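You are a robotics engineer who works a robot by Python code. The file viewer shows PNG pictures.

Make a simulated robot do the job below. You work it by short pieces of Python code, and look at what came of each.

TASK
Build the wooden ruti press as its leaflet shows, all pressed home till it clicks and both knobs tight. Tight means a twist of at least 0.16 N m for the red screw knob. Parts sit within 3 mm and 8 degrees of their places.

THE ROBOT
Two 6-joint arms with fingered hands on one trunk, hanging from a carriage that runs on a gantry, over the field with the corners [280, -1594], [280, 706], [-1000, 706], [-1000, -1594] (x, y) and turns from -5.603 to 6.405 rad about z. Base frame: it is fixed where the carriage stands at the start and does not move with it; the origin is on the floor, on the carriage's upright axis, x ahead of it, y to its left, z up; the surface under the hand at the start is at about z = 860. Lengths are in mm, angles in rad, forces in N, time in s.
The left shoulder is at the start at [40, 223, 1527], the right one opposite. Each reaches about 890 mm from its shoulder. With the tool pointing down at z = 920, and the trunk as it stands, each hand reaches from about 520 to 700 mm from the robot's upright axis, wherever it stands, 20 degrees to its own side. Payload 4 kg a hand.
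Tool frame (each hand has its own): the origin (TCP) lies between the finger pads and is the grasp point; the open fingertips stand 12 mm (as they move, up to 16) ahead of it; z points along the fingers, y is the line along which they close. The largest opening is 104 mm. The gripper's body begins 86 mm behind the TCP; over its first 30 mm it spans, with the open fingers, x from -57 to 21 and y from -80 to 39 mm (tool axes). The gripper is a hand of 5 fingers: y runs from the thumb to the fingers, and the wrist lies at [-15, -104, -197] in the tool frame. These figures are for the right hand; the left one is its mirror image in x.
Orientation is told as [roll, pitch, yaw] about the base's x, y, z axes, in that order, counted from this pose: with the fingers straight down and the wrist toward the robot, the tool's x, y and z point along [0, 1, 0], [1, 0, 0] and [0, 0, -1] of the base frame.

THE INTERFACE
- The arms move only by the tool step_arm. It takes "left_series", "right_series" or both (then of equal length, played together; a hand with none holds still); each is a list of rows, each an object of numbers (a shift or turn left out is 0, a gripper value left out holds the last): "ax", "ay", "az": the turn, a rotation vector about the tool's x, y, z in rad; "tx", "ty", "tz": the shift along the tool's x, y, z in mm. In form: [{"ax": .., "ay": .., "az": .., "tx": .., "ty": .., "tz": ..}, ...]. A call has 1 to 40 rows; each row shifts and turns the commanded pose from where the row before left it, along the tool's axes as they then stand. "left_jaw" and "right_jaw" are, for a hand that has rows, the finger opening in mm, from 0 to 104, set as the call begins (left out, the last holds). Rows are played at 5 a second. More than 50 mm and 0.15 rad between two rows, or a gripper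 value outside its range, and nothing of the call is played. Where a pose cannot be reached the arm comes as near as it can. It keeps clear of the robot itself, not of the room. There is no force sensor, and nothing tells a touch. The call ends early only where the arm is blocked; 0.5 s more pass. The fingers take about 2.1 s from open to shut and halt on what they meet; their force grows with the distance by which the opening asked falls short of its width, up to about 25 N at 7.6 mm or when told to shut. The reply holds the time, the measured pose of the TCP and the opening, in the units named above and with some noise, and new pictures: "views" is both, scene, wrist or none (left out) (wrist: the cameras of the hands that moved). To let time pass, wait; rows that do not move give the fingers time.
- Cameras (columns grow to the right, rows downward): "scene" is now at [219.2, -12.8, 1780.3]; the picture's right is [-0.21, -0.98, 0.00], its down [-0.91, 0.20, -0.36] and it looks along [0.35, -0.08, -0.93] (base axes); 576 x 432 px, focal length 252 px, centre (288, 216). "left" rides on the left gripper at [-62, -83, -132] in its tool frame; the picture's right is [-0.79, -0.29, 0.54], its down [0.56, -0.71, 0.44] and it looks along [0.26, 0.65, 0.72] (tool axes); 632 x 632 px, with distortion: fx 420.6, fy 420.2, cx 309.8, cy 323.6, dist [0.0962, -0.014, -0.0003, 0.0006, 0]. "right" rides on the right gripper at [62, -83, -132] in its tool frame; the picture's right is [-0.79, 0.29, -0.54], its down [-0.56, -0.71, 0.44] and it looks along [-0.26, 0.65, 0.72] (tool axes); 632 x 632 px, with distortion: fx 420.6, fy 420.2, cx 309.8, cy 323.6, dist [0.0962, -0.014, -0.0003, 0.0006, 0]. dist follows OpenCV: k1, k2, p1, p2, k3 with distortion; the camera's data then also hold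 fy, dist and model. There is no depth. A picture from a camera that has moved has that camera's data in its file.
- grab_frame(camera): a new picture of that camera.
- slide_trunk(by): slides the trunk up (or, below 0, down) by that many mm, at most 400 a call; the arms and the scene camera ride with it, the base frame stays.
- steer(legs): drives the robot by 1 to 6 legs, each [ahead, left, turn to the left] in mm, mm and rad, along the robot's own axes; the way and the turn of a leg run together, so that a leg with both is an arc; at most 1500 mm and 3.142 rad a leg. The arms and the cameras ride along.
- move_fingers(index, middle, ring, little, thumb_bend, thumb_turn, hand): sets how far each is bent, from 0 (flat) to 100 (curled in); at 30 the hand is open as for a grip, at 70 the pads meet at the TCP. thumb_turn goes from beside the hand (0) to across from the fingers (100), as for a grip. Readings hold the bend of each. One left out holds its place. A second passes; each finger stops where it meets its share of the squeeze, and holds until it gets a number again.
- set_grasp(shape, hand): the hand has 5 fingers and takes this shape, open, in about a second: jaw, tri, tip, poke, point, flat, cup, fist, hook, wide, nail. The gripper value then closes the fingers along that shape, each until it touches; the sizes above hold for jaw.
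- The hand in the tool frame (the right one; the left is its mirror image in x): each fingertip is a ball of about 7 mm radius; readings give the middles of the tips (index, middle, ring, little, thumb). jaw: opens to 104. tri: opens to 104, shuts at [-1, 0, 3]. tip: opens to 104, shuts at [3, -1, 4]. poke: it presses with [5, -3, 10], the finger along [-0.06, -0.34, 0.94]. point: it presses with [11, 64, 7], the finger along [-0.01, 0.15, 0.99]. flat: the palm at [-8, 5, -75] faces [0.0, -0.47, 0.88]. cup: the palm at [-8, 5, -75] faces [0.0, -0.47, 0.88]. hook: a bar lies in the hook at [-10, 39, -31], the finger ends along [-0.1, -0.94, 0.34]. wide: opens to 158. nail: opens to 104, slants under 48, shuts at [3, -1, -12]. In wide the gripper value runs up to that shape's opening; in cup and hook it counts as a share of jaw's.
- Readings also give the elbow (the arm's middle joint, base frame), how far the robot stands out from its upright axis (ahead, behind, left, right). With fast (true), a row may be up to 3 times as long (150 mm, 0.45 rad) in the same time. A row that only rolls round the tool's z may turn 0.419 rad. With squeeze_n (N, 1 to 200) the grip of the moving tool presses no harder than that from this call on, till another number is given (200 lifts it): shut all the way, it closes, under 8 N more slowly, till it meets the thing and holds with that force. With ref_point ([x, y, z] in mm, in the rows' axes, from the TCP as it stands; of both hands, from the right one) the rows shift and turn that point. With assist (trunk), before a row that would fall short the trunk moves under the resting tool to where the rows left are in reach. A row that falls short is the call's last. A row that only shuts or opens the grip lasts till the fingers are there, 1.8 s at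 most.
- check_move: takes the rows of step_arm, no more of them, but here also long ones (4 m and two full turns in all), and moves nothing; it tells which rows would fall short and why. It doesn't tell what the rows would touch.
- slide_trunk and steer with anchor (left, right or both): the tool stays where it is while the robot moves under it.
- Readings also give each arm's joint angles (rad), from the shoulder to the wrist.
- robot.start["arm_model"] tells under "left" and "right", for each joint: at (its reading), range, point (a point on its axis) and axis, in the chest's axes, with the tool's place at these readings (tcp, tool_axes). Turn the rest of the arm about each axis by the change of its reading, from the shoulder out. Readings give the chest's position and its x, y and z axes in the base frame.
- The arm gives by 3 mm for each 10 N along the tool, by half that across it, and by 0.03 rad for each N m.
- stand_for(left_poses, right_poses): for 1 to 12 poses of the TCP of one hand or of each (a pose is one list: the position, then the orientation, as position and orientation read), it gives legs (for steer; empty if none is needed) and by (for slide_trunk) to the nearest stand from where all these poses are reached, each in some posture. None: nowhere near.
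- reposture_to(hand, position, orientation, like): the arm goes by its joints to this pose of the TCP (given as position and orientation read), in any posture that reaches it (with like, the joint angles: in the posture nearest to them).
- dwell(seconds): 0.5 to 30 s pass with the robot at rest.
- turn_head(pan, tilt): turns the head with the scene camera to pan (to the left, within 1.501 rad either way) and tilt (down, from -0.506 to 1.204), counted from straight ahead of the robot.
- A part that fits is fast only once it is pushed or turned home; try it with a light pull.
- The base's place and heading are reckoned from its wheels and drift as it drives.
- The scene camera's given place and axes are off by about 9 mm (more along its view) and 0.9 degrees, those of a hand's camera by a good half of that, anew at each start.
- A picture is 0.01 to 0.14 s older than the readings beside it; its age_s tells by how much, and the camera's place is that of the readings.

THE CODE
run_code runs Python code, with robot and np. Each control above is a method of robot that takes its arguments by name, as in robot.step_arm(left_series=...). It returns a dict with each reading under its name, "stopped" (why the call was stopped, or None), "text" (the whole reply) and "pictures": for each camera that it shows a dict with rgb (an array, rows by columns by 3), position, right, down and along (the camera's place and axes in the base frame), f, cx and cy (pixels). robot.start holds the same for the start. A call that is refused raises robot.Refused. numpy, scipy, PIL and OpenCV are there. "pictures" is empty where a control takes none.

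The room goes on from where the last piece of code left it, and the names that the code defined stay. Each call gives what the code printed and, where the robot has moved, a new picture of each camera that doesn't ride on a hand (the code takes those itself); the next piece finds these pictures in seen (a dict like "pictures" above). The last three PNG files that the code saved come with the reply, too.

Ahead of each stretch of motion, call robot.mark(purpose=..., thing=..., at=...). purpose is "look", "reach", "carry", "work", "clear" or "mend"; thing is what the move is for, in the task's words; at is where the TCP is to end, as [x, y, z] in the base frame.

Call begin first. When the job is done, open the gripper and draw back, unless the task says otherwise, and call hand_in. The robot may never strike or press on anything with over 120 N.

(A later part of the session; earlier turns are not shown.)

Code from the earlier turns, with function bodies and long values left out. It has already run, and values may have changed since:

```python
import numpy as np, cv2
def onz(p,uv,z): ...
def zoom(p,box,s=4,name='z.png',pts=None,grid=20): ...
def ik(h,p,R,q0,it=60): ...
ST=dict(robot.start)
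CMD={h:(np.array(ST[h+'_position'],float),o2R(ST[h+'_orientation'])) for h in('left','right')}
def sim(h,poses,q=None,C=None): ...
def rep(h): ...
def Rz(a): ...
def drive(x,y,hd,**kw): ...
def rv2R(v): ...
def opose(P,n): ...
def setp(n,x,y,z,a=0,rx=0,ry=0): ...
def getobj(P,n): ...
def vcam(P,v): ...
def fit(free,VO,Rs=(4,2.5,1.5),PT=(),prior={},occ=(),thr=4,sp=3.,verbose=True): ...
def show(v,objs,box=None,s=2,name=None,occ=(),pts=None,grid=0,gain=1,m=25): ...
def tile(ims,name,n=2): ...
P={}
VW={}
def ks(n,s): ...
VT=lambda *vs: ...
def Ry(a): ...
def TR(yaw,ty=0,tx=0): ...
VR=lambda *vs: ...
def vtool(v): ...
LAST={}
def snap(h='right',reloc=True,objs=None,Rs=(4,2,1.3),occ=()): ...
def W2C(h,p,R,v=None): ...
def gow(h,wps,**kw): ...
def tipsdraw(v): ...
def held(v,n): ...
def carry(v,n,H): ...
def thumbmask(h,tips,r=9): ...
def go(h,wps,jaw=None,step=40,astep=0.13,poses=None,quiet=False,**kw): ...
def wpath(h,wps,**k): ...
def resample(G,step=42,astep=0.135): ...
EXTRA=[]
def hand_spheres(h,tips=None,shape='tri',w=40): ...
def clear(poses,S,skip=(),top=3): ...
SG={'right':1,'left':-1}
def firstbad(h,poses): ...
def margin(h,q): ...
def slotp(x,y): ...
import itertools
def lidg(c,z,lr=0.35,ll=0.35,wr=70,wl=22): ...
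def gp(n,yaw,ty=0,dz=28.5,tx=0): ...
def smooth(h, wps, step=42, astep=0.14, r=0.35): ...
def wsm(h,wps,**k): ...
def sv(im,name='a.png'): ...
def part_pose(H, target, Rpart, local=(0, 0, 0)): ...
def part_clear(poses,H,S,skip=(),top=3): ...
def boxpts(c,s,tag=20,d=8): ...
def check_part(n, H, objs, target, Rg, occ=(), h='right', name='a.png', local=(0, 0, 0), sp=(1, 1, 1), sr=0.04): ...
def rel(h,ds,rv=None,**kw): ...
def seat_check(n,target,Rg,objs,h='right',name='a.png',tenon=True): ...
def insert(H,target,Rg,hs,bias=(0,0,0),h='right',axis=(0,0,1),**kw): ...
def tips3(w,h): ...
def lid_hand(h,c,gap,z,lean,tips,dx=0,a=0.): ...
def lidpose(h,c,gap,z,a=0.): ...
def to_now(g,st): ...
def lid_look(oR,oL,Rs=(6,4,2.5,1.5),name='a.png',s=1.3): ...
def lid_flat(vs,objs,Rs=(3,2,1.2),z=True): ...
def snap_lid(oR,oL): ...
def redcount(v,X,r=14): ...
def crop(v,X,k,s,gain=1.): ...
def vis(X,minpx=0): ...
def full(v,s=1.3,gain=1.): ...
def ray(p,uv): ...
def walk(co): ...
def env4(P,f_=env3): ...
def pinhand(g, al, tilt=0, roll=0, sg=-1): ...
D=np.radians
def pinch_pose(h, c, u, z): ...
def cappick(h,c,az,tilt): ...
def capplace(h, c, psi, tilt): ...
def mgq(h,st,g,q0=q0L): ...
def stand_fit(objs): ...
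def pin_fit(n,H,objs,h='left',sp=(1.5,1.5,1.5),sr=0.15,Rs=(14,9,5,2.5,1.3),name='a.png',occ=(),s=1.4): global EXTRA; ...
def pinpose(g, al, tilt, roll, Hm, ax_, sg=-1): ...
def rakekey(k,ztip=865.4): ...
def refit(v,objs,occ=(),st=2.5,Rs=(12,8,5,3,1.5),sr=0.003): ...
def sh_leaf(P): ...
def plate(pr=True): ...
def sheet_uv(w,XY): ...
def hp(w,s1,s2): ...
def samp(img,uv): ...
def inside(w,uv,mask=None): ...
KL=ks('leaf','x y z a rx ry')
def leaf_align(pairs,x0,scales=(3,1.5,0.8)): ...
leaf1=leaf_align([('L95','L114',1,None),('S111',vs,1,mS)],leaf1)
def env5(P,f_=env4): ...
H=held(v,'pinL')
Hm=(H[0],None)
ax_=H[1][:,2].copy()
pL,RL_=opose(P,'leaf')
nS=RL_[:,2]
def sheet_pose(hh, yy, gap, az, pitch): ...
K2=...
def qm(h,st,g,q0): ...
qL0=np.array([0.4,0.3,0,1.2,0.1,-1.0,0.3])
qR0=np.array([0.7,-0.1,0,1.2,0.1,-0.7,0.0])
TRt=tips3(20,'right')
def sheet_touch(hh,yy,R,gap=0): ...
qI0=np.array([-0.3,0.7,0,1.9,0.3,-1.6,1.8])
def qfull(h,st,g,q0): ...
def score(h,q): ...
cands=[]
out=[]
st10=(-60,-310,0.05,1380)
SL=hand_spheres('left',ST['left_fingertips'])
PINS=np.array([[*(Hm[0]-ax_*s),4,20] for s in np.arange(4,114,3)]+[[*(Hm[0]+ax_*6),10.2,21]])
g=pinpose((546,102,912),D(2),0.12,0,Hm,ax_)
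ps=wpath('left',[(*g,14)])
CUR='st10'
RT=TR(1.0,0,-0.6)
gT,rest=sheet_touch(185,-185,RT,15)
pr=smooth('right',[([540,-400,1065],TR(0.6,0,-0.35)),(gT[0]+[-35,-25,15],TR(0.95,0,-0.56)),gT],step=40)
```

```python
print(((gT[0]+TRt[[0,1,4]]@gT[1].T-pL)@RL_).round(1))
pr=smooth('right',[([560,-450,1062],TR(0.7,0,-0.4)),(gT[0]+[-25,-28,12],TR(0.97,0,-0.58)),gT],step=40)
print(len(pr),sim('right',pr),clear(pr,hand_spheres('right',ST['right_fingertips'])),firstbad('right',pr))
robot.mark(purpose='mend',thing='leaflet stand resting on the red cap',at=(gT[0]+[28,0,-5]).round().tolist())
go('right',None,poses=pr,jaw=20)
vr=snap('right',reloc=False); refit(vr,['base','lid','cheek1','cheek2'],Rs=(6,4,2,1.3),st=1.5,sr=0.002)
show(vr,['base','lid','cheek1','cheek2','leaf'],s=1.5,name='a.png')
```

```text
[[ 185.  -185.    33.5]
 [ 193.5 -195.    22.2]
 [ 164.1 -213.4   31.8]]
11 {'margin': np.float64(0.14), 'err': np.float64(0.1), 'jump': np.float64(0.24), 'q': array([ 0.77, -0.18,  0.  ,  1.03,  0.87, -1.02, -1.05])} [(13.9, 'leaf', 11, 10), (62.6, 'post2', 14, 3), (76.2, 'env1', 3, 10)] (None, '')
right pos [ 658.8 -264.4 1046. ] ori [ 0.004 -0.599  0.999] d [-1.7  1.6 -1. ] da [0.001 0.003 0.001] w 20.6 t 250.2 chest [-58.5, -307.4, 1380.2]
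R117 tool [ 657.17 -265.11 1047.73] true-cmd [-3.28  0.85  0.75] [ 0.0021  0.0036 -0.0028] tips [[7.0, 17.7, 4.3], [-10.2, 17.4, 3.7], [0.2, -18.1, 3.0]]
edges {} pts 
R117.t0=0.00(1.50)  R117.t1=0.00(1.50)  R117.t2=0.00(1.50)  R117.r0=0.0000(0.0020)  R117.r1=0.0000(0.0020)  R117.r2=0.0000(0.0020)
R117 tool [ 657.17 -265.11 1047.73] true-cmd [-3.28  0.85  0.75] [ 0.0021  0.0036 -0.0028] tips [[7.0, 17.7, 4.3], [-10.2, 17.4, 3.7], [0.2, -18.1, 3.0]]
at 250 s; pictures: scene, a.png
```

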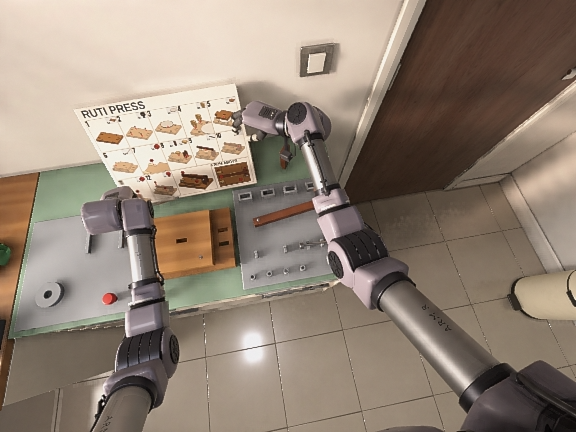

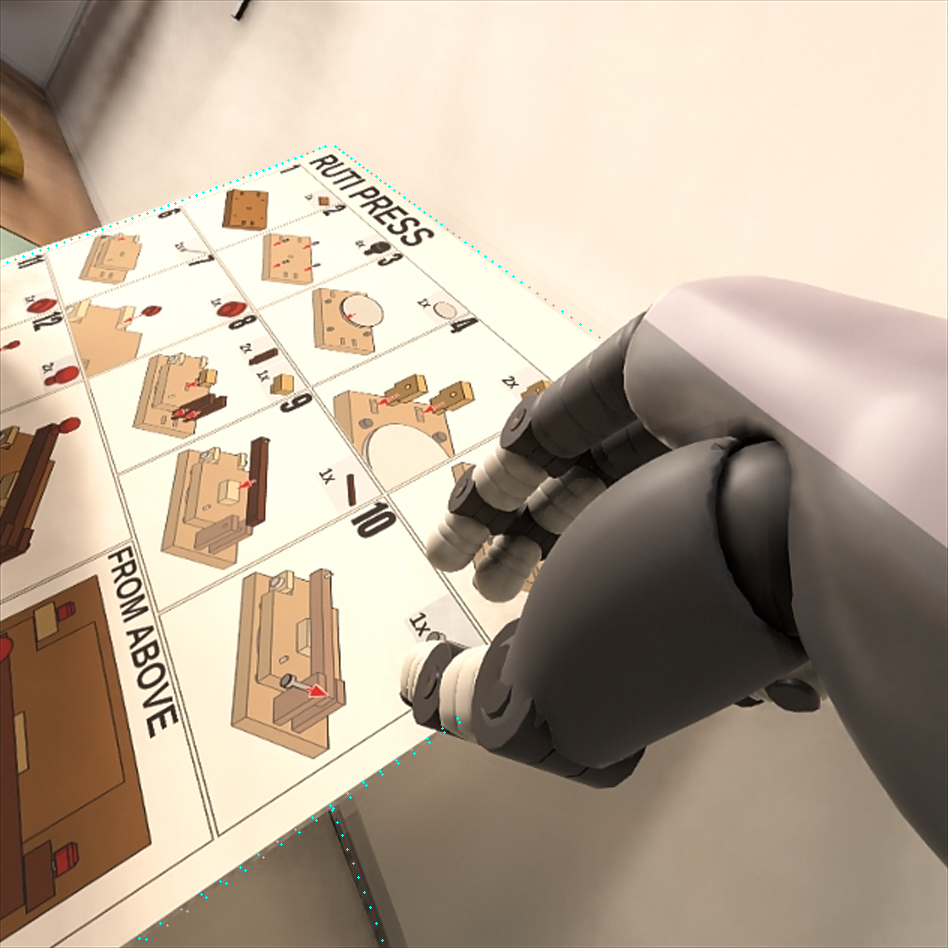

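```python
refit(vr,['leaf'],Rs=(5,3,2,1.3),st=1.5,sr=0.002)
pt,Rt=vtool(vr); Tm=pt+Rt@np.array(ST['right_fingertips'][1]); L_=(Tm-pL)@RL_; print(L_.round(1))
gap=L_[2]-7; d0=-nS*gap+RL_[:,1]*12; cpt=Tm+d0; piv=np.array([779.,cpt[1],860])
arc=[d0+Ry(t)@(cpt-piv)-(cpt-piv) for t in(0.02,0.04,0.06,0.08,0.095)]; print(np.round(arc,1))
rel('right',[d0*0.6+RL_[:,1]*4,d0]+arc)
vs=snap('scene'); VW[vs]['mask']=None; leaf2=list(leaf1); leaf2[5]+=0.08; leaf2[2]+=15; leaf2[0]+=4
setp('leaf',*leaf2); vr=snap('right',reloc=False)
for k,k0 in zip(VT(vr)+VR(vr),VT('R117')+VR('R117')): P[k]=P[k0]
vl=snap('left',reloc=False); P[vl+'.t1']=-1.5; refit(vl,['base','lid'],Rs=(6,4,2,1.3),st=1.5,sr=0.002)
fit(KL,{vs:['leaf'],vr:['leaf'],vl:['leaf']},Rs=(12,8,5,3,1.5),sp=3); plate()
tile([show(vs,['leaf'],box=(60,70,280,250),s=3.9),show(vl,['leaf','base','lid'],s=1.11,gain=1.4)],'a.png',2)
```

```text
edges {'R117': (122, 0.23)} pts 
R117.t0=0.20(0.55)  R117.t1=-0.06(0.11)  R117.t2=1.44(0.54)  R117.r0=-0.0032(0.0012)  R117.r1=-0.0043(0.0015)  R117.r2=-0.0012(0.0008)
R117 tool [ 657.74 -265.52 1049.44] true-cmd [-2.71  0.43  2.45] [-0.0011 -0.0006 -0.004 ] tips [[7.0, 17.7, 4.3], [-10.2, 17.4, 3.7], [0.2, -18.1, 3.0]]
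[ 194.8 -194.2   25.7]
[[18.8 12.3 -9. ]
 [22.5 12.3 -7.3]
 [26.3 12.3 -5.7]
 [30.1 12.3 -4.2]
 [33.  12.3 -3.1]]
right pos [ 691.6 -252.3 1043.8] ori [ 0.002 -0.599  0.999] d [-1.9  1.3 -0.1] da [0.    0.002 0.   ] w 20.5 t 252.1 chest [-58.7, -307.5, 1380.2]
R119 tool [ 691.57 -252.5  1044.15] true-cmd [-1.91  1.11  0.3 ] [ 0.0023  0.0013 -0.0032] tips [[7.0, 17.7, 4.3], [-10.3, 16.1, 3.1], [0.2, -18.1, 3.0]]
L120 tool [544.74 100.57 915.05] true-cmd [-0.16  1.47  1.85] [ 0.0011 -0.0011 -0.0006] tips [[-5.7, 9.5, 2.9], [9.9, 9.9, 3.2], [-0.2, -12.1, 2.1]]
edges {'L120': (55, 0.13)} pts 
L120.t0=1.05(0.22)  L120.t1=-0.59(0.23)  L120.t2=-2.77(0.66)  L120.r0=-0.0013(0.0018)  L120.r1=0.0000(0.0015)  L120.r2=-0.0006(0.0013)
L120 tool [545.85  99.79 912.16] true-cmd [ 0.95  0.69 -1.04] [-0.0002 -0.0011 -0.0012] tips [[-5.7, 9.5, 2.9], [9.9, 9.9, 3.2], [-0.2, -12.1, 2.1]]
edges {'S118': (221, 0.48), 'L120': (41, 0.5), 'R119': (87, 0.59)} pts 
leaf.x=597.70(0.42)  leaf.y=-67.40(0.19)  leaf.z=875.56(0.45)  leaf.a=0.0655(0.0013)  leaf.rx=0.0404(0.0011)  leaf.ry=-0.9884(0.0025)
underside corners FL FR RL RR [[589.1, 142.2, 867.2], [611.9, -276.8, 875.9], [780.7, 152.4, 855.2], [803.5, -266.7, 863.8]]
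at 252 s; pictures: scene, a.png
```

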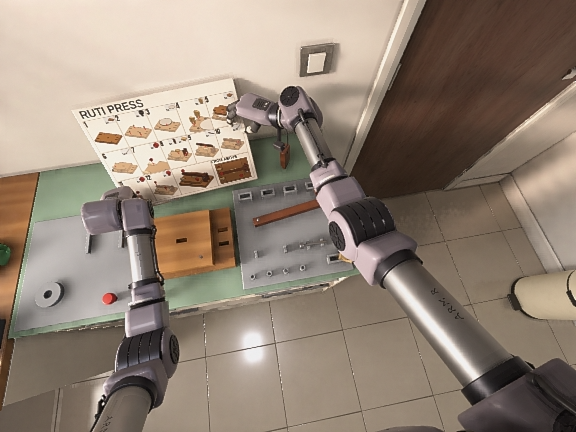

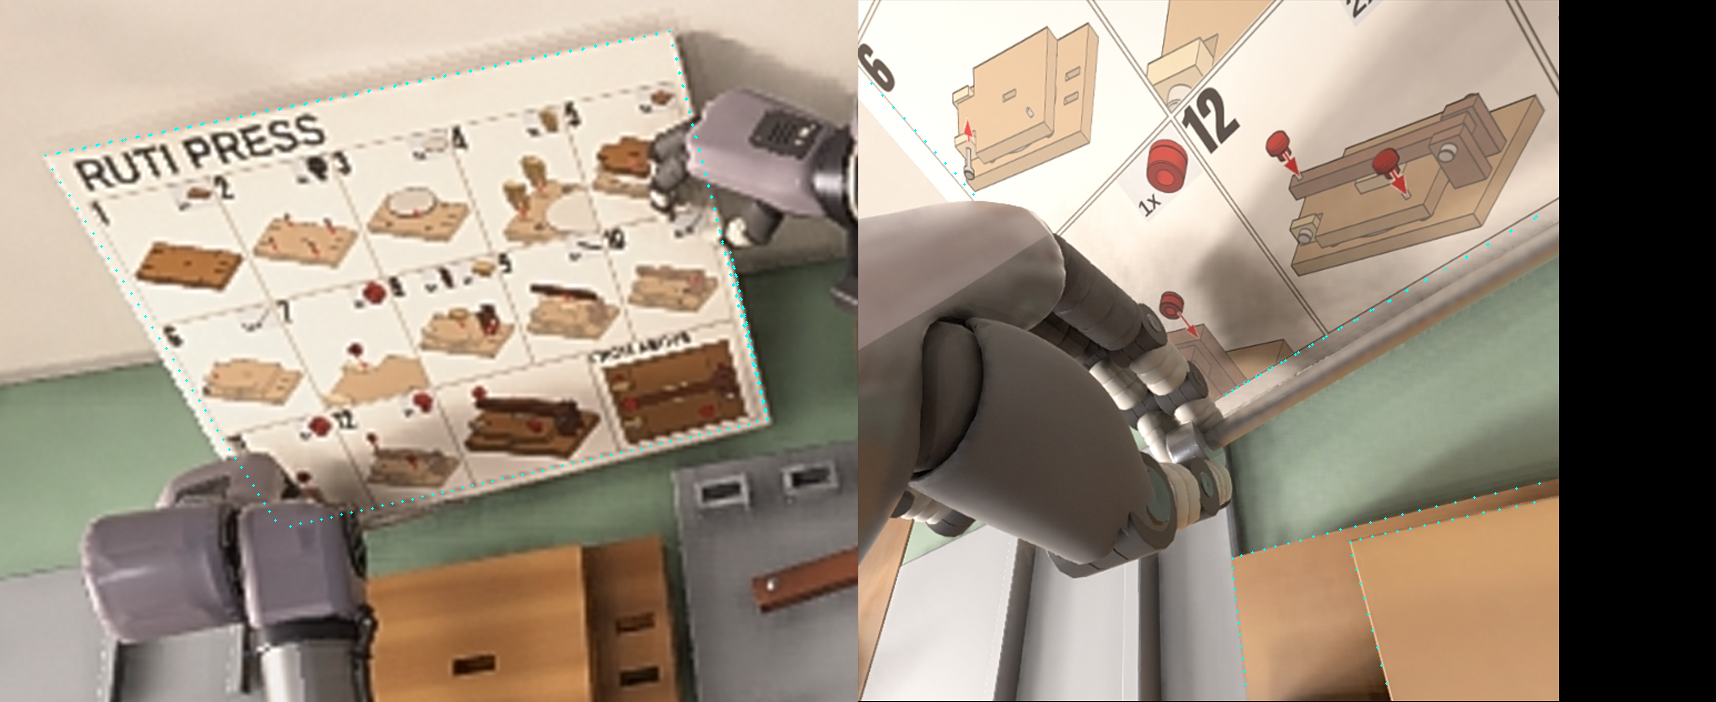

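```python
mS=np.zeros((432,576),np.uint8); mS[183:,75:160]=1; mS[88:140,220:]=1
mL=VW[vl]['mask'].copy(); cv2.fillPoly(mL,[np.array([[300,380],[632,190],[632,632],[300,632]])],1)
x_=list(leaf1); x_[3]=0.07; x_[4]=0.05; x_[0]+=6
leaf2=leaf_align([('L95',vl,1,mL),('S111',vs,1,mS)],x_,scales=(5,3,1.5,0.8)); plate()
tile([show(vs,['leaf'],box=(60,70,280,250),s=3.9),show(vr,['leaf'],s=1.11)],'a.png',2)
```

```text
5 [ 5.756397e+02 -7.165490e+01  8.919506e+02  6.550000e-02  1.730000e-02
 -8.917000e-01] 0.0666 [8685, 60778]
3 [ 5.793402e+02 -7.120360e+01  8.880504e+02  7.650000e-02  5.160000e-02
 -9.145000e-01] 0.0432 [8201, 60616]
1.5 [ 5.807781e+02 -7.101020e+01  8.866703e+02  8.540000e-02  7.310000e-02
 -9.154000e-01] 0.027 [8218, 60476]
0.8 [ 5.809105e+02 -7.098750e+01  8.864471e+02  8.700000e-02  7.720000e-02
 -9.155000e-01] 0.0307 [8177, 60381]
underside corners FL FR RL RR [[565.4, 138.3, 881.7], [601.5, -279.9, 882.7], [755.3, 154.6, 856.3], [791.3, -263.6, 857.2]]
at 252 s; pictures: a.png
```

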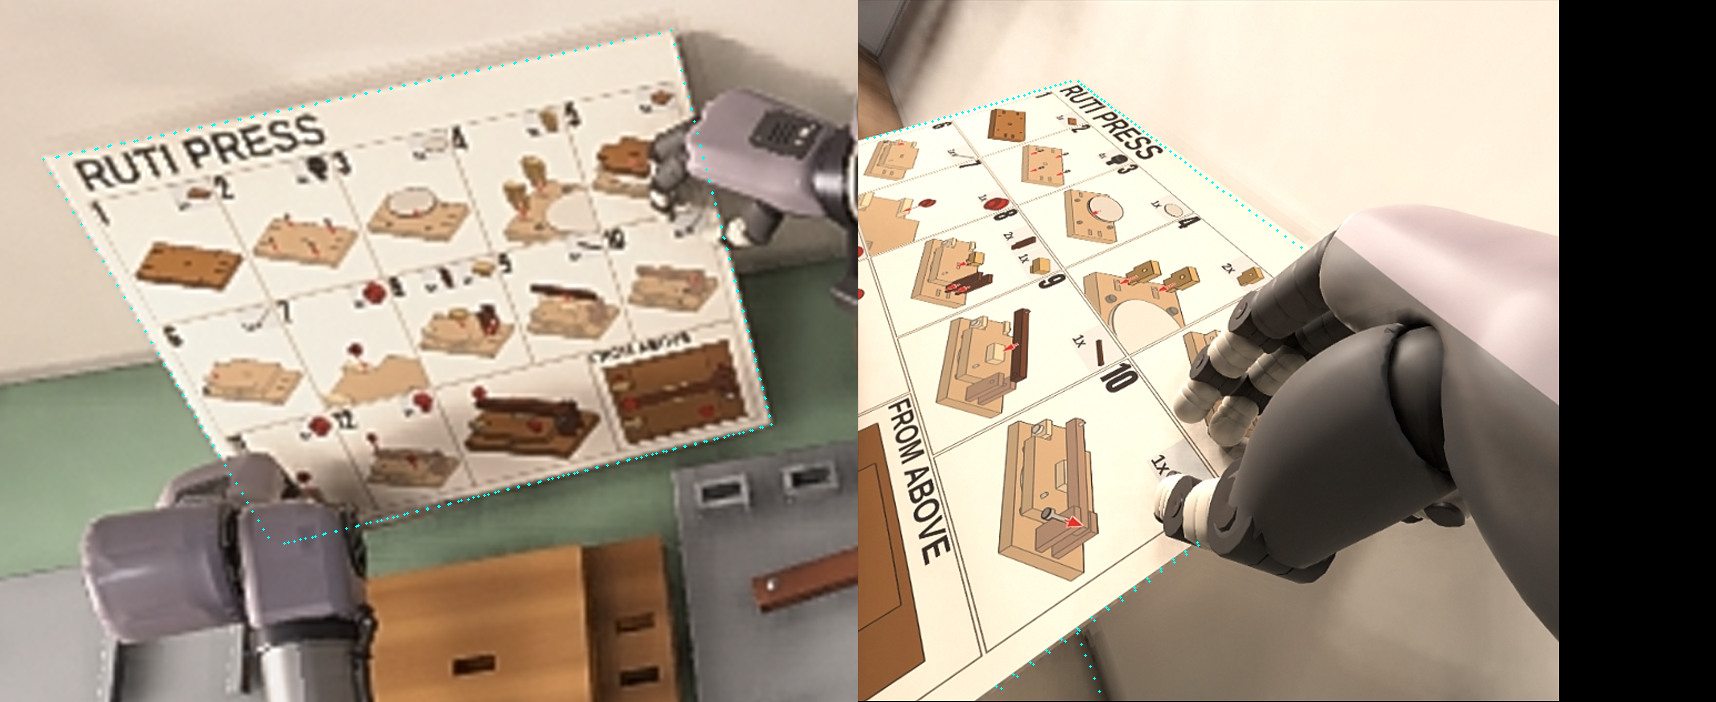

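```python
def leaf_refine(views,x0,hold_rear=True,Rs=(4,2.5,1.5)):
    global EXTRA
    setp('leaf',*x0)
    def g_(Q_):
        q=getobj(Q_,'leaf')[1]; return np.array([((q['c']+q['R']@(q['h']*[1,sy,-1]))[2]-859.2)/0.2 for sy in(1,-1)])
    EXTRA=[g_] if hold_rear else []
    try: fit(KL,{w:['leaf'] for w in views},Rs=Rs,sp=3)
    finally: EXTRA=[]
    plate(); return [P[k] for k in KL]
VW[vs]['mask']=mS
x_=list(leaf2); x_[0]-=2; x_[2]+=2.5
leaf2=leaf_refine([vs,vr],x_)
v=vl; H0=(np.array([-4.5,0.5,3.5]),opose(P,'pinL')[1]); pt,Rt=vtool(v)
a2=np.array([0.999,0.03,-0.03]); a2/=np.linalg.norm(a2); w_=np.cross(H[1][:,2],a2); H2=(np.array([-4.5,0.3,3.5]),rv2R(w_)@H[1])
def pin_refit(v,n,H2,Rs=(14,9,5,2.5,1.3),sp=1.0,extra=()):
    global EXTRA
    carry(v,n,H2); m0=VW[v]['mask']; VW[v]['mask']=thumbmask(VW[v]['cam'],VW[v]['tips'])
    fit(ks(n,'x y z rx ry'),{w:[n] for w in(v,*extra)},Rs=Rs,sp=1.5,prior={n+'.'+k:(P[n+'.'+k],sp) for k in 'xyz'})
    H=held(v,n); p,R=opose(P,n); print(H[0].round(2),H[1][:,2].round(3),'head',p.round(1),'tip',(p-R[:,2]*P['iL' if n=='pinL' else 'iS']).round(1))
    im=show(v,[n],box=(240,190,632,480),s=2.4,gain=1.3); VW[v]['mask']=m0; return H,im
H,im=pin_refit(v,'pinL',H2); sv(im)
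tile([zoom(VW[w]['pic'],(240,330,380,480),s=4,grid=20,pts=tipsdraw(w)) for w in('L112','L114',v)],'b.png',3)
```

```text
edges {'S118': (199, 0.2), 'R119': (96, 0.29)} pts 
leaf.x=582.08(0.30)  leaf.y=-70.41(0.17)  leaf.z=886.86(0.37)  leaf.a=0.0813(0.0010)  leaf.rx=0.0747(0.0009)  leaf.ry=-0.9267(0.0019)
underside corners FL FR RL RR [[567.7, 139.0, 882.5], [601.6, -279.4, 882.8], [757.8, 154.4, 859.1], [791.8, -264.0, 859.4]]
edges {'L120': (178, 0.23)} pts 
pinL.x=548.41(0.32)  pinL.y=95.77(0.48)  pinL.z=908.33(0.54)  pinL.rx=-1.2963(0.0123)  pinL.ry=-0.3591(0.0068)
[-4.99  1.36  3.25] [ 0.995 -0.009 -0.097] head [548.4  95.8 908.3] tip [578.9 -14.3 882.1]
at 252 s; pictures: a.png, z.png, b.png
```

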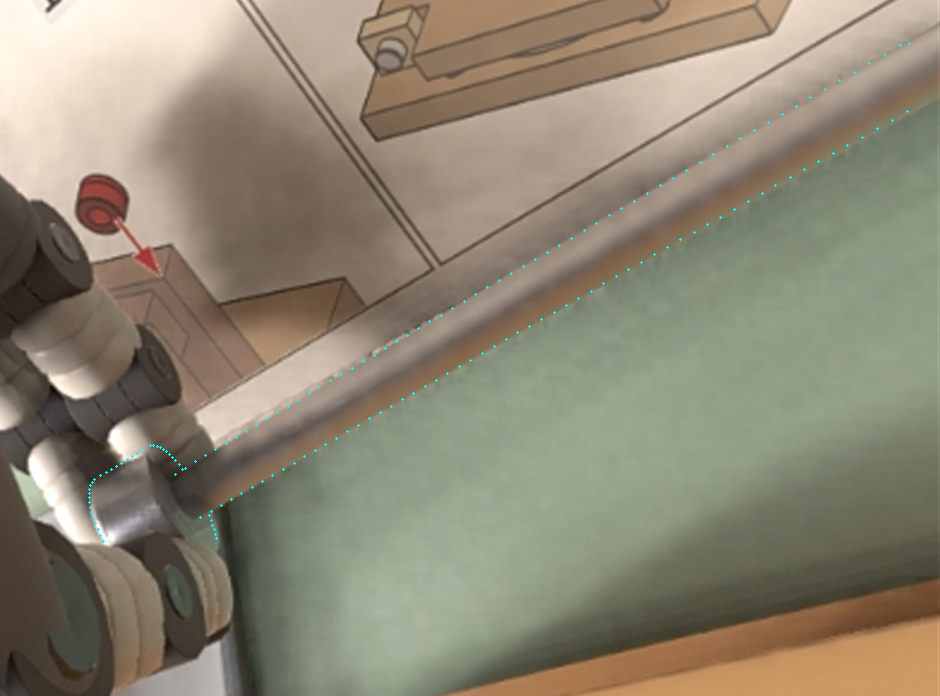

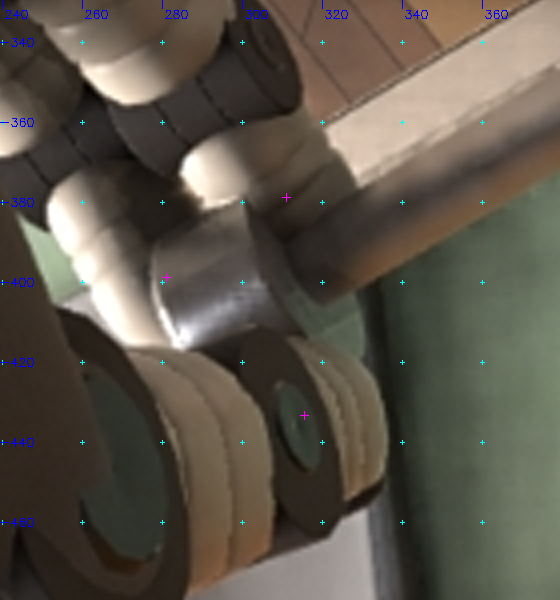

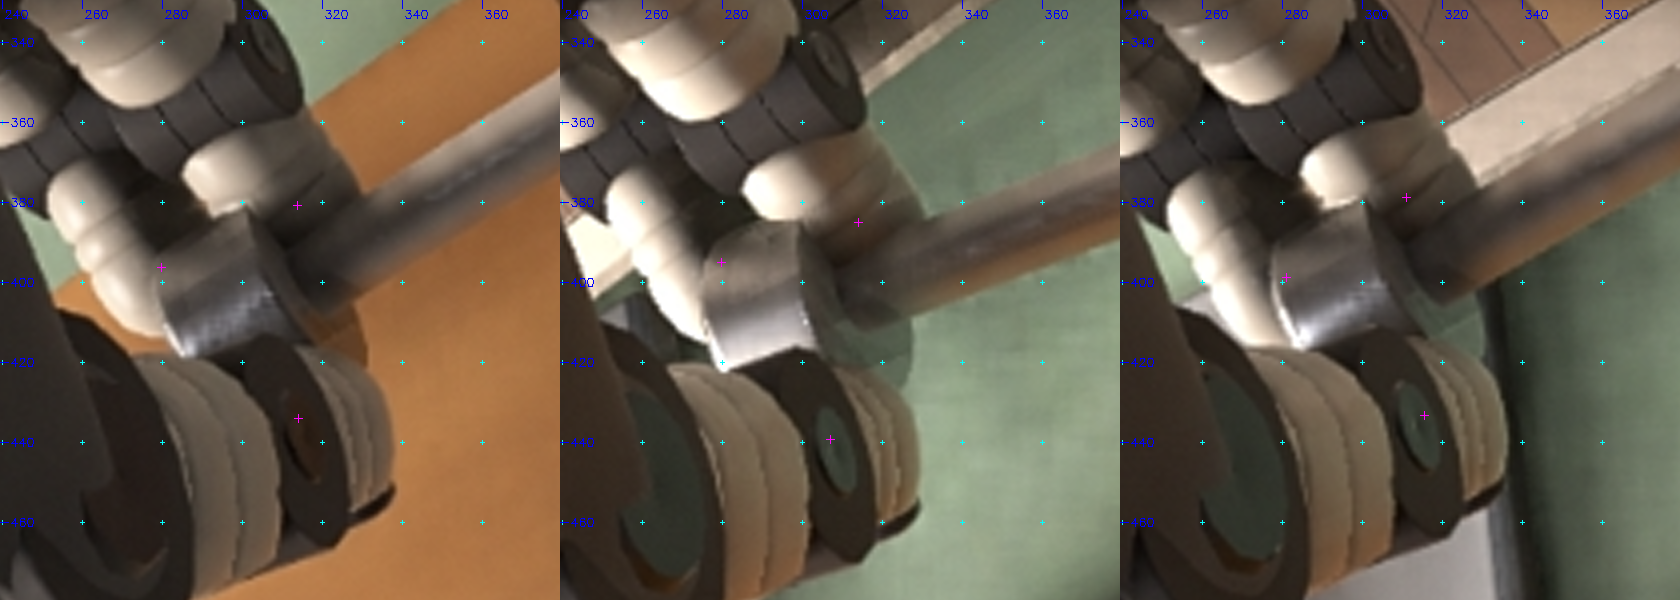

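```python
Hm=(np.array([-4.8,1.0,3.4]),None); ax_=np.array([0.997,-0.008,-0.07]); ax_/=np.linalg.norm(ax_)
SL=hand_spheres('left',ST['left_fingertips']); PINS=np.array([[*(Hm[0]-ax_*s),4,20] for s in np.arange(4,114,3)]+[[*(Hm[0]+ax_*6),10.2,21]])
g1=pinpose((544,104,903),D(1),0.15,0,Hm,ax_); g2=pinpose((545,106,885),D(0),0.08,0,Hm,ax_)
for x in(545,550,553,556): print(x,clear(pinpose((x,106,885),D(0),0.08,0,Hm,ax_),SL,top=3),clear(pinpose((x,106,885),D(0),0.08,0,Hm,ax_),PINS,skip=['cap2'],top=2))
```

```text
545 [(-0.2, 'leaf', 1, 0), (3.7, 'base', 14, 0), (10.5, 'env3', 11, 0)] [(11.6, 'env0', 20, 0), (12.6, 'leaf', 21, 0)]
550 [(-4.2, 'leaf', 1, 0), (7.8, 'base', 14, 0), (10.5, 'env3', 11, 0)] [(7.6, 'leaf', 21, 0), (11.6, 'env0', 20, 0)]
553 [(-6.6, 'leaf', 1, 0), (9.9, 'base', 14, 0), (10.5, 'env3', 11, 0)] [(4.6, 'leaf', 21, 0), (11.6, 'env0', 20, 0)]
556 [(-9.0, 'leaf', 1, 0), (10.5, 'env3', 11, 0), (12.2, 'base', 14, 0)] [(1.7, 'leaf', 21, 0), (11.6, 'env0', 20, 0)]
at 252 s; pictures: none, as the robot has not moved
```

```python
robot.mark(purpose='mend',thing='leaflet stand (slewed)',at=[569,104,889])
LAST['left']=vl
wp=[(*pinpose((543,104,902),D(2),0.15,0,Hm,ax_),12),(*pinpose((544,106,888),D(0),0.09,0,Hm,ax_),9),(*pinpose((570,106,888),D(0),0.09,0,Hm,ax_),5.5),(*pinpose((548,102,888),D(2),0.12,0,Hm,ax_),12)]
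gow('left',wp)
vs=snap('scene'); VW[vs]['mask']=mS; vr=snap('right',reloc=False)
for k,k0 in zip(VT(vr)+VR(vr),VT('R117')+VR('R117')): P[k]=P[k0]
vl=snap('left',reloc=False); P[vl+'.t1']=-1.0; refit(vl,['base','lid'],Rs=(6,4,2,1.3),st=1.2,sr=0.002)
x_=list(leaf2); x_[0]+=11; x_[1]+=10; x_[3]=0.02; x_[4]=0.018
mL=VW[vl]['mask'].copy(); cv2.fillPoly(mL,[np.array([[300,380],[632,150],[632,632],[300,632]])],1)
leaf3=leaf_align([('L95',vl,1,mL),('S111',vs,1,mS)],x_,scales=(5,3,1.5)); plate(); leaf3=leaf_refine([vs,vr],leaf3)
tile([show(vs,['leaf'],box=(60,70,280,250),s=3.9),show(vl,['leaf','base','lid'],s=1.11,gain=1.4)],'a.png',2)
```

```text
left pos [544.3  99.3 891.7] ori [0.05  0.003 0.029] d [-1.8 -0.7 -0.3] da [-0.     0.001  0.001] w 5.7 t 255.7 chest [-58.8, -307.5, 1380.2]
R122 tool [ 691.54 -252.6  1044.1 ] true-cmd [-1.94  1.01  0.24] [ 0.002   0.0015 -0.003 ] tips [[7.0, 17.7, 4.3], [-9.6, 16.2, 4.2], [0.2, -18.1, 3.0]]
L123 tool [546.15 101.19 893.71] true-cmd [0.01 1.23 1.75] [-0.0022  0.0007 -0.0004] tips [[-5.7, 7.7, 3.8], [10.5, 10.0, 4.4], [-0.2, -12.1, 2.1]]
edges {'L123': (50, 0.12)} pts 
L123.t0=0.81(0.26)  L123.t1=-1.40(0.15)  L123.t2=-2.06(0.42)  L123.r0=-0.0010(0.0018)  L123.r1=-0.0007(0.0017)  L123.r2=-0.0008(0.0014)
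L123 tool [547.1   99.6  891.64] true-cmd [ 0.96 -0.35 -0.32] [-0.0032  0.     -0.0011] tips [[-5.7, 7.7, 3.8], [10.5, 10.0, 4.4], [-0.2, -12.1, 2.1]]
5 [ 5.827761e+02 -6.209770e+01  8.889886e+02  3.870000e-02  6.500000e-03
 -9.182000e-01] 0.063 [7836, 61594]
3 [ 5.834061e+02 -6.223070e+01  8.881591e+02  4.880000e-02  2.590000e-02
 -9.169000e-01] 0.0386 [7695, 61247]
1.5 [ 5.856584e+02 -6.193310e+01  8.864813e+02  5.670000e-02  4.490000e-02
 -9.239000e-01] 0.0257 [7664, 61125]
underside corners FL FR RL RR [[577.0, 147.7, 880.9], [599.4, -271.4, 883.6], [767.4, 157.8, 856.6], [789.8, -261.4, 859.3]]
edges {'R122': (110, 0.23), 'S121': (222, 0.24)} pts 
leaf.x=586.82(0.23)  leaf.y=-60.99(0.16)  leaf.z=886.47(0.32)  leaf.a=0.0542(0.0009)  leaf.rx=0.0498(0.0008)  leaf.ry=-0.9303(0.0017)
underside corners FL FR RL RR [[578.1, 148.7, 882.1], [600.7, -270.4, 882.4], [768.7, 159.0, 859.1], [791.3, -260.2, 859.4]]
at 256 s; pictures: scene, a.png
```

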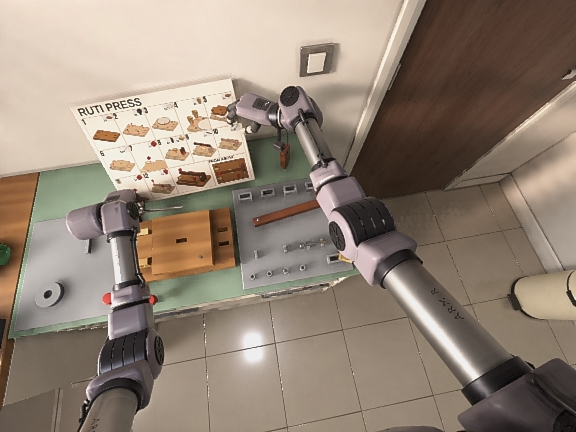

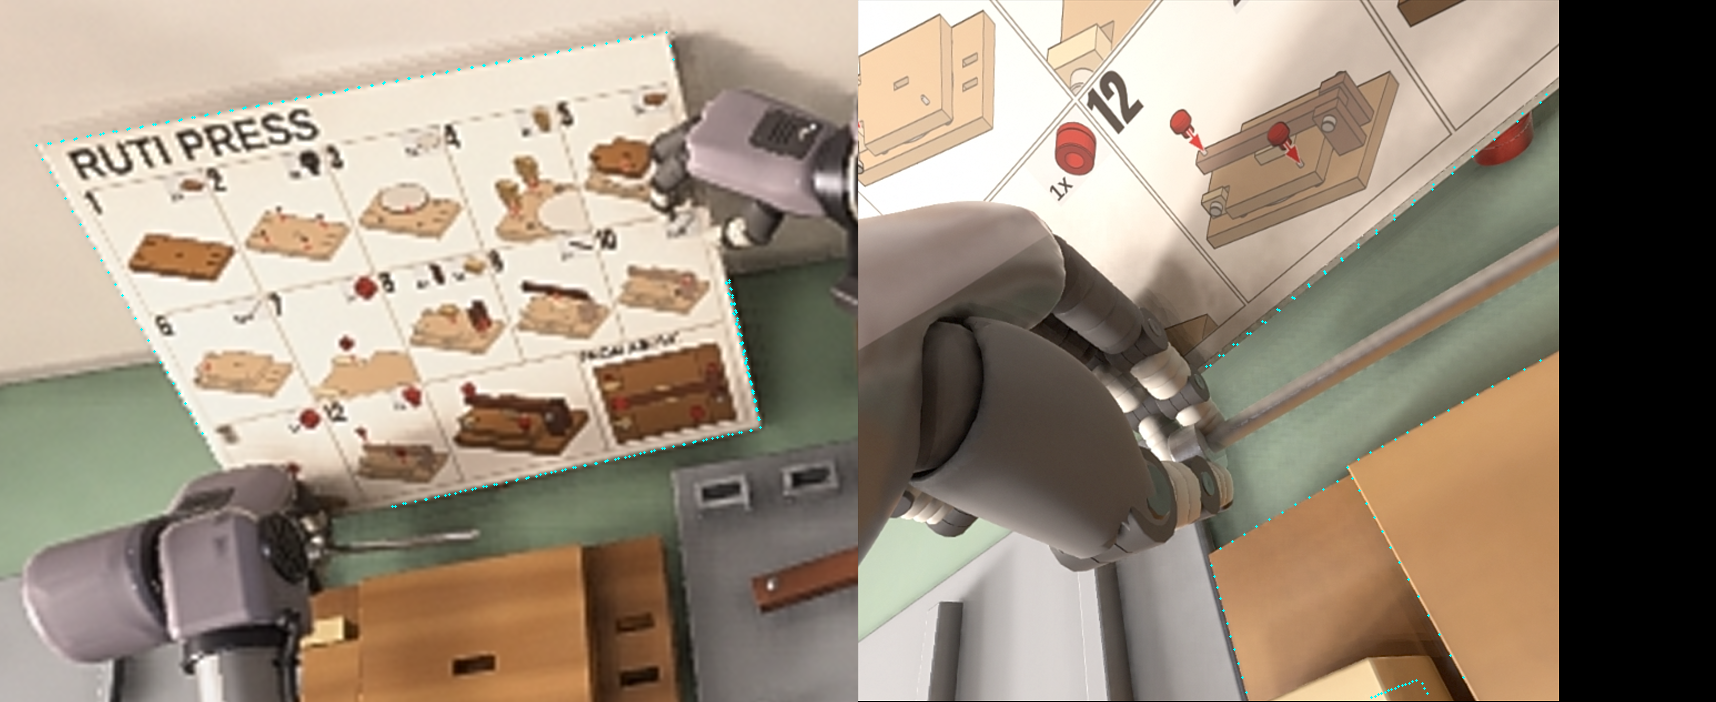

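```python
X_=onz(vcam(P,vl),((1503-858)/1.11,165/1.11),860)[0]; print(X_)
setp('cap2',X_[0]+7,X_[1]-2,860); P['ah']=15.
fit(ks('cap2','x y'),{vl:['cap2']},Rs=(10,6,3,1.5),sp=1,occ=['leaf'])
H,im=pin_refit(vl,'pinL',H)
tile([im,cv2.resize(show(vl,['cap2'],'auto',700,gain=1.4,occ=['leaf'],m=20),(im.shape[0],im.shape[0]))],'a.png',2)
```

```text
[595.73744207 -34.95891247 860.        ]
edges {'L123': (60, 0.1)} pts 
cap2.x=604.25(0.08)  cap2.y=-39.88(0.06)
edges {'L123': (168, 0.14)} pts 
pinL.x=548.11(0.39)  pinL.y=94.35(0.34)  pinL.z=887.58(0.56)  pinL.rx=-1.4794(0.0134)  pinL.ry=0.0026(0.0128)
[-5.46  0.88  3.81] [ 0.999  0.028 -0.045] head [548.1  94.4 887.6] tip [547.9 -22.4 876.9]
at 256 s; pictures: a.png
```

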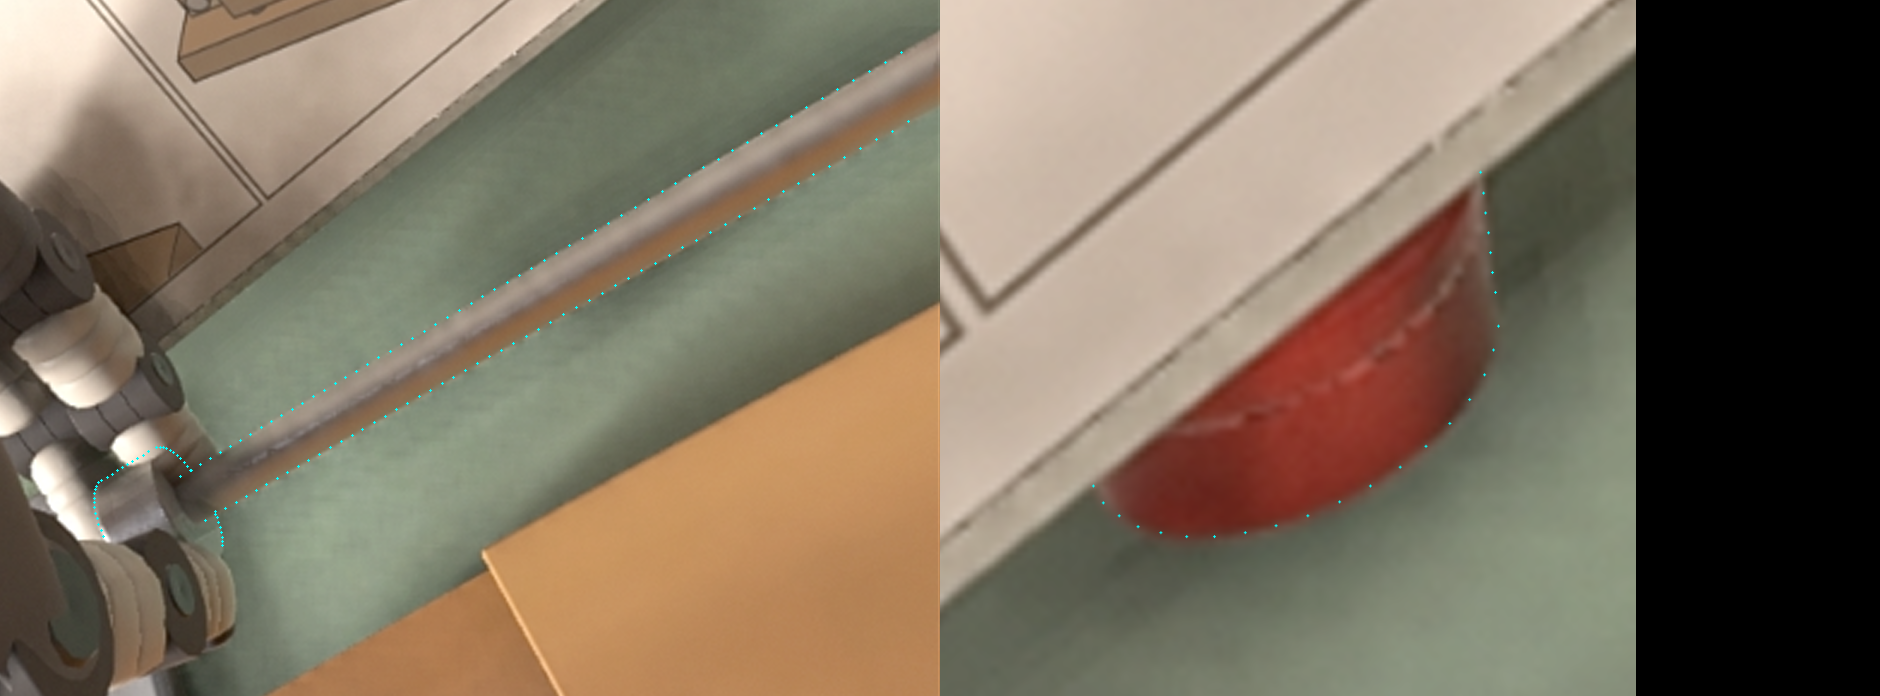

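```python
Hm=(np.array([-5.3,0.9,3.7]),None); ax_=np.array([0.998,0.02,-0.055]); ax_/=np.linalg.norm(ax_)
SL=hand_spheres('left',ST['left_fingertips']); PINS=np.array([[*(Hm[0]-ax_*s),4,20] for s in np.arange(4,114,3)]+[[*(Hm[0]+ax_*6),10.2,21]])
KF=np.array([(548,100,884,5,0),(548,96,879,22,0),(549,88,878,45,-0.05),(552,62,878,46,-0.05),(554,44,879,42,-0.03),(554,38,881,30,0),(554,32,885,17,0.03),(554,28,889,4,0.05)],float)
def rakekey(k,ztip=866.3): return k[:3],D(k[3]),np.arcsin((k[2]-ztip)/123.2),k[4]
fine=np.array([np.array([np.interp(t,np.arange(len(KF)),KF[:,j]) for j in range(5)]) for t in np.linspace(0,len(KF)-1,71)])
for k in KF: 
    g=pinpose(*rakekey(k),Hm,ax_); print(k.tolist(),clear(g,SL,skip=['cap2'],top=3),clear(g,PINS,top=3))
for mu in(0,0.5):
    cpos=np.array([604.3,-39.9]); prev=None; tr=[]
    for k in fine:
        g,al,tl,_=rakekey(k); u=np.array([np.sin(al),-np.cos(al)]); n=np.array([np.cos(al),np.sin(al)]); r_=cpos-g[:2]; s=r_@u; d=r_@n
        if s<123.2*np.cos(tl) and -13<d<0:
            dn=-13-d; pg,pal=prev; pu=np.array([np.sin(pal),-np.cos(pal)]); pn=np.array([np.cos(pal),np.sin(pal)])
            vt=((g[:2]+u*s-n*4)-(pg+pu*s-pn*4))@u; cpos=cpos+n*dn+u*np.clip(vt,-mu*abs(dn),mu*abs(dn))
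        prev=(g[:2],al); tr.append((cpos.copy(),s))
    print(mu,[(t[0].round().tolist(),round(t[1])) for t in tr[30::10]])
G=[pinpose(*rakekey(k),Hm,ax_) for k in fine]; print(sim('left',G[::4]))
```

```text
[548.0, 100.0, 884.0, 5.0, 0.0] [(6.0, 'base', 14, 0), (7.2, 'leaf', 1, 0), (11.2, 'env3', 11, 0)] [(3.0, 'env0', 20, 0), (20.0, 'leaf', 21, 0), (22.3, 'base', 21, 0)]
[548.0, 96.0, 879.0, 22.0, 0.0] [(3.7, 'leaf', 0, 0), (4.6, 'base', 14, 0), (8.3, 'env3', 11, 0)] [(2.8, 'env0', 20, 0), (9.1, 'leaf', 20, 0), (16.7, 'cap2', 20, 0)]
[549.0, 88.0, 878.0, 45.0, -0.05] [(4.6, 'leaf', 0, 0), (8.8, 'base', 14, 0), (9.2, 'lid', 4, 0)] [(2.8, 'env0', 20, 0), (4.7, 'leaf', 20, 0), (23.4, 'base', 21, 0)]
[552.0, 62.0, 878.0, 46.0, -0.05] [(3.4, 'leaf', 0, 0), (10.5, 'env0', 10, 0), (11.8, 'base', 14, 0)] [(2.8, 'env0', 20, 0), (4.5, 'leaf', 20, 0), (24.0, 'cap2', 20, 0)]
[554.0, 44.0, 879.0, 42.0, -0.03] [(2.3, 'leaf', 0, 0), (11.3, 'env0', 10, 0), (13.4, 'base', 14, 0)] [(2.8, 'env0', 20, 0), (4.0, 'leaf', 20, 0), (5.8, 'cap2', 20, 0)]
[554.0, 38.0, 881.0, 30.0, 0.0] [(2.4, 'leaf', 0, 0), (10.4, 'lid', 4, 0), (12.4, 'base', 14, 0)] [(-8.4, 'cap2', 20, 0), (2.9, 'env0', 20, 0), (4.9, 'leaf', 20, 0)]
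[554.0, 32.0, 885.0, 17.0, 0.03] [(4.2, 'leaf', 0, 0), (9.2, 'lid', 4, 0), (13.2, 'base', 14, 0)] [(3.1, 'env0', 20, 0), (10.1, 'leaf', 20, 0), (14.0, 'cap2', 20, 0)]
[554.0, 28.0, 889.0, 4.0, 0.05] [(7.3, 'leaf', 0, 0), (8.5, 'lid', 4, 0), (14.8, 'base', 14, 0)] [(3.3, 'env0', 20, 0), (17.9, 'leaf', 21, 0), (28.5, 'base', 21, 0)]
0 [([604.0, -40.0], 108), ([604.0, -40.0], 96), ([590.0, -50.0], 94), ([568.0, -59.0], 91), ([547.0, -63.0], 90)]
0.5 [([604.0, -40.0], 108), ([604.0, -40.0], 96), ([591.0, -53.0], 97), ([571.0, -67.0], 99), ([548.0, -74.0], 101)]
{'margin': np.float64(0.21), 'err': np.float64(0.0), 'jump': np.float64(0.21), 'q': array([ 0.47,  0.01,  0.  ,  1.19, -0.17, -1.06,  0.09])}
at 256 s; pictures: none, as the robot has not moved
```

```python
KF[-1,3]=7
fine=np.array([np.array([np.interp(t,np.arange(len(KF)),KF[:,j]) for j in range(5)]) for t in np.linspace(0,len(KF)-1,71)])
robot.mark(purpose='mend',thing='red cap under the leaflet',at=[554,27,893])
G=[W2C('left',*pinpose(*rakekey(k),Hm,ax_)) for k in fine]
go('left',None,poses=resample([CMD['left']]+G[:41],11,0.1))
vl=snap('left',reloc=False); P[vl+'.t1']=-1.0; refit(vl,['base','lid','leaf'],Rs=(6,4,2,1.3),st=1.2,sr=0.002,occ=['pinL'])
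carry(vl,'pinL',H); show(vl,['base','lid','leaf','pinL','cap2'],s=1.5,gain=1.3,name='a.png'); print(ST['left_fingertips'])
```

```text
left pos [551.7  42.7 883.5] ori [ 0.053 -0.037  0.754] d [-1.1 -0.3  0.9] da [ 0.005 -0.     0.003] w 5.7 t 258.5 chest [-58.8, -307.5, 1380.2]
L124 tool [553.31  45.06 883.62] true-cmd [0.51 2.1  1.  ] [0.0028 0.0004 0.0013] tips [[-5.7, 7.7, 3.8], [10.5, 10.0, 4.4], [-0.2, -12.1, 2.1]]
edges {'L124': (126, 0.27)} pts 
L124.t0=0.44(0.21)  L124.t1=-1.81(0.32)  L124.t2=0.58(0.20)  L124.r0=0.0010(0.0013)  L124.r1=-0.0024(0.0012)  L124.r2=0.0024(0.0010)
L124 tool [553.77  43.41 884.34] true-cmd [0.98 0.45 1.72] [ 0.0038 -0.002   0.0037] tips [[-5.7, 7.7, 3.8], [10.5, 10.0, 4.4], [-0.2, -12.1, 2.1]]
[[-5.7, 7.7, 3.8], [10.5, 10.0, 4.4], [26.6, -5.0, -65.8], [42.7, -6.7, -71.1], [-0.2, -12.1, 2.1]]
at 259 s; pictures: scene, a.png
```

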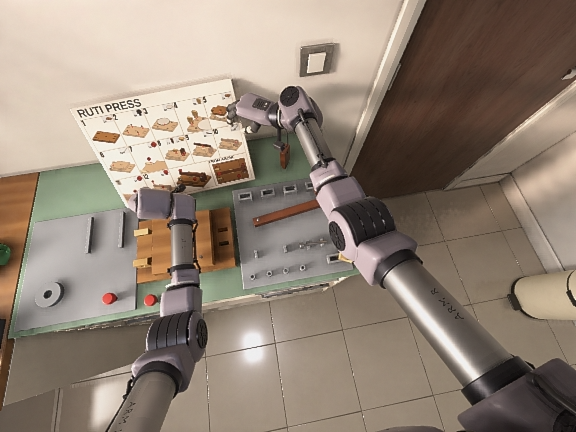

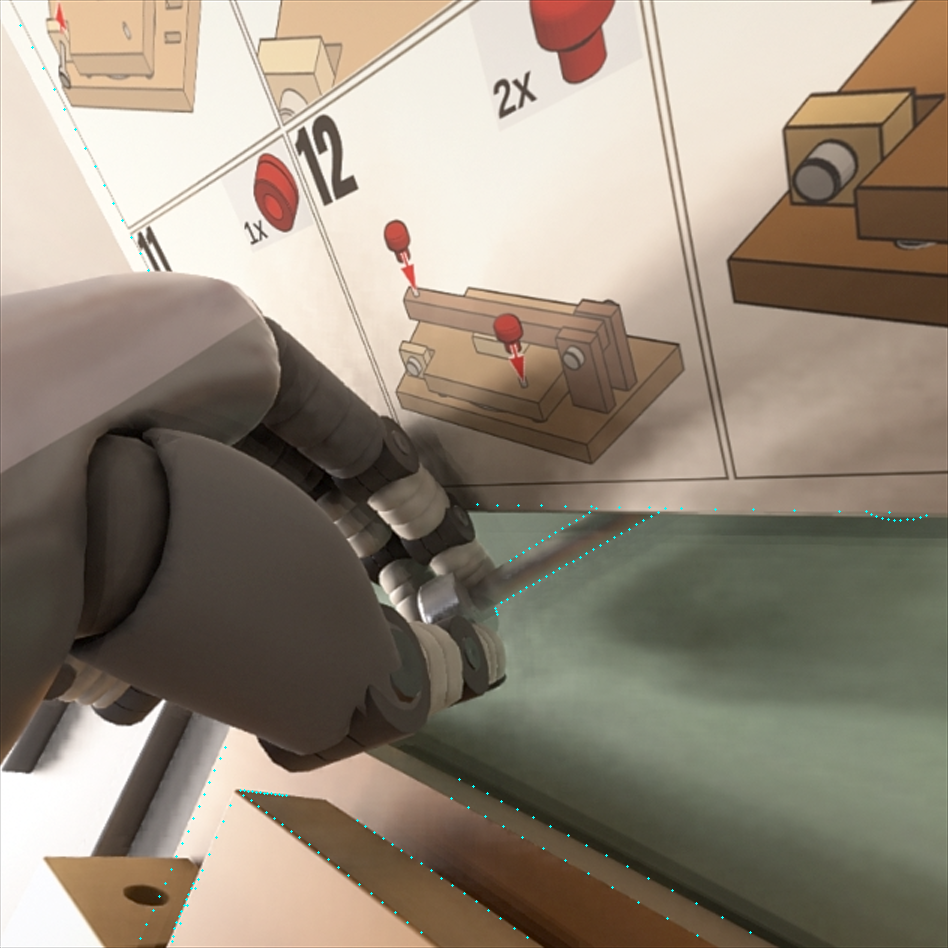

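```python
go('left',None,poses=resample([CMD['left']]+G[41:],6,0.06))
vl=snap('left',reloc=False); P[vl+'.t1']=-1.0; refit(vl,['base','lid'],Rs=(6,4,2,1.3),st=1.2,sr=0.002,occ=['pinL'])
carry(vl,'pinL',H); setp('cap2',553,-68,860); show(vl,['base','lid','leaf','pinL','cap2'],s=1.5,gain=1.3,name='a.png'); print(ST['left_fingertips'])
```

```text
left pos [552.1  28.9 893.4] ori [0.133 0.044 0.155] d [-0.2  1.8  0.8] da [-0.001 -0.002  0.003] w 5.6 t 261.3 chest [-58.8, -307.5, 1380.2]
L125 tool [551.52  30.25 894.44] true-cmd [-0.83  3.14  1.83] [ 0.0005 -0.0035  0.0013] tips [[-5.7, 7.7, 3.8], [10.0, 9.5, 4.1], [-0.2, -12.1, 2.1]]
edges {'L125': (75, 0.33)} pts 
L125.t0=0.59(0.19)  L125.t1=-0.15(1.00)  L125.t2=0.32(0.86)  L125.r0=0.0002(0.0019)  L125.r1=-0.0011(0.0015)  L125.r2=-0.0016(0.0008)
L125 tool [552.38  30.02 894.85] true-cmd [0.04 2.91 2.24] [ 0.0006 -0.0046 -0.0003] tips [[-5.7, 7.7, 3.8], [10.0, 9.5, 4.1], [-0.2, -12.1, 2.1]]
[[-5.7, 7.7, 3.8], [10.0, 9.5, 4.1], [26.6, -5.0, -65.8], [42.7, -6.7, -71.1], [-0.2, -12.1, 2.1]]
at 261 s; pictures: scene, a.png
```

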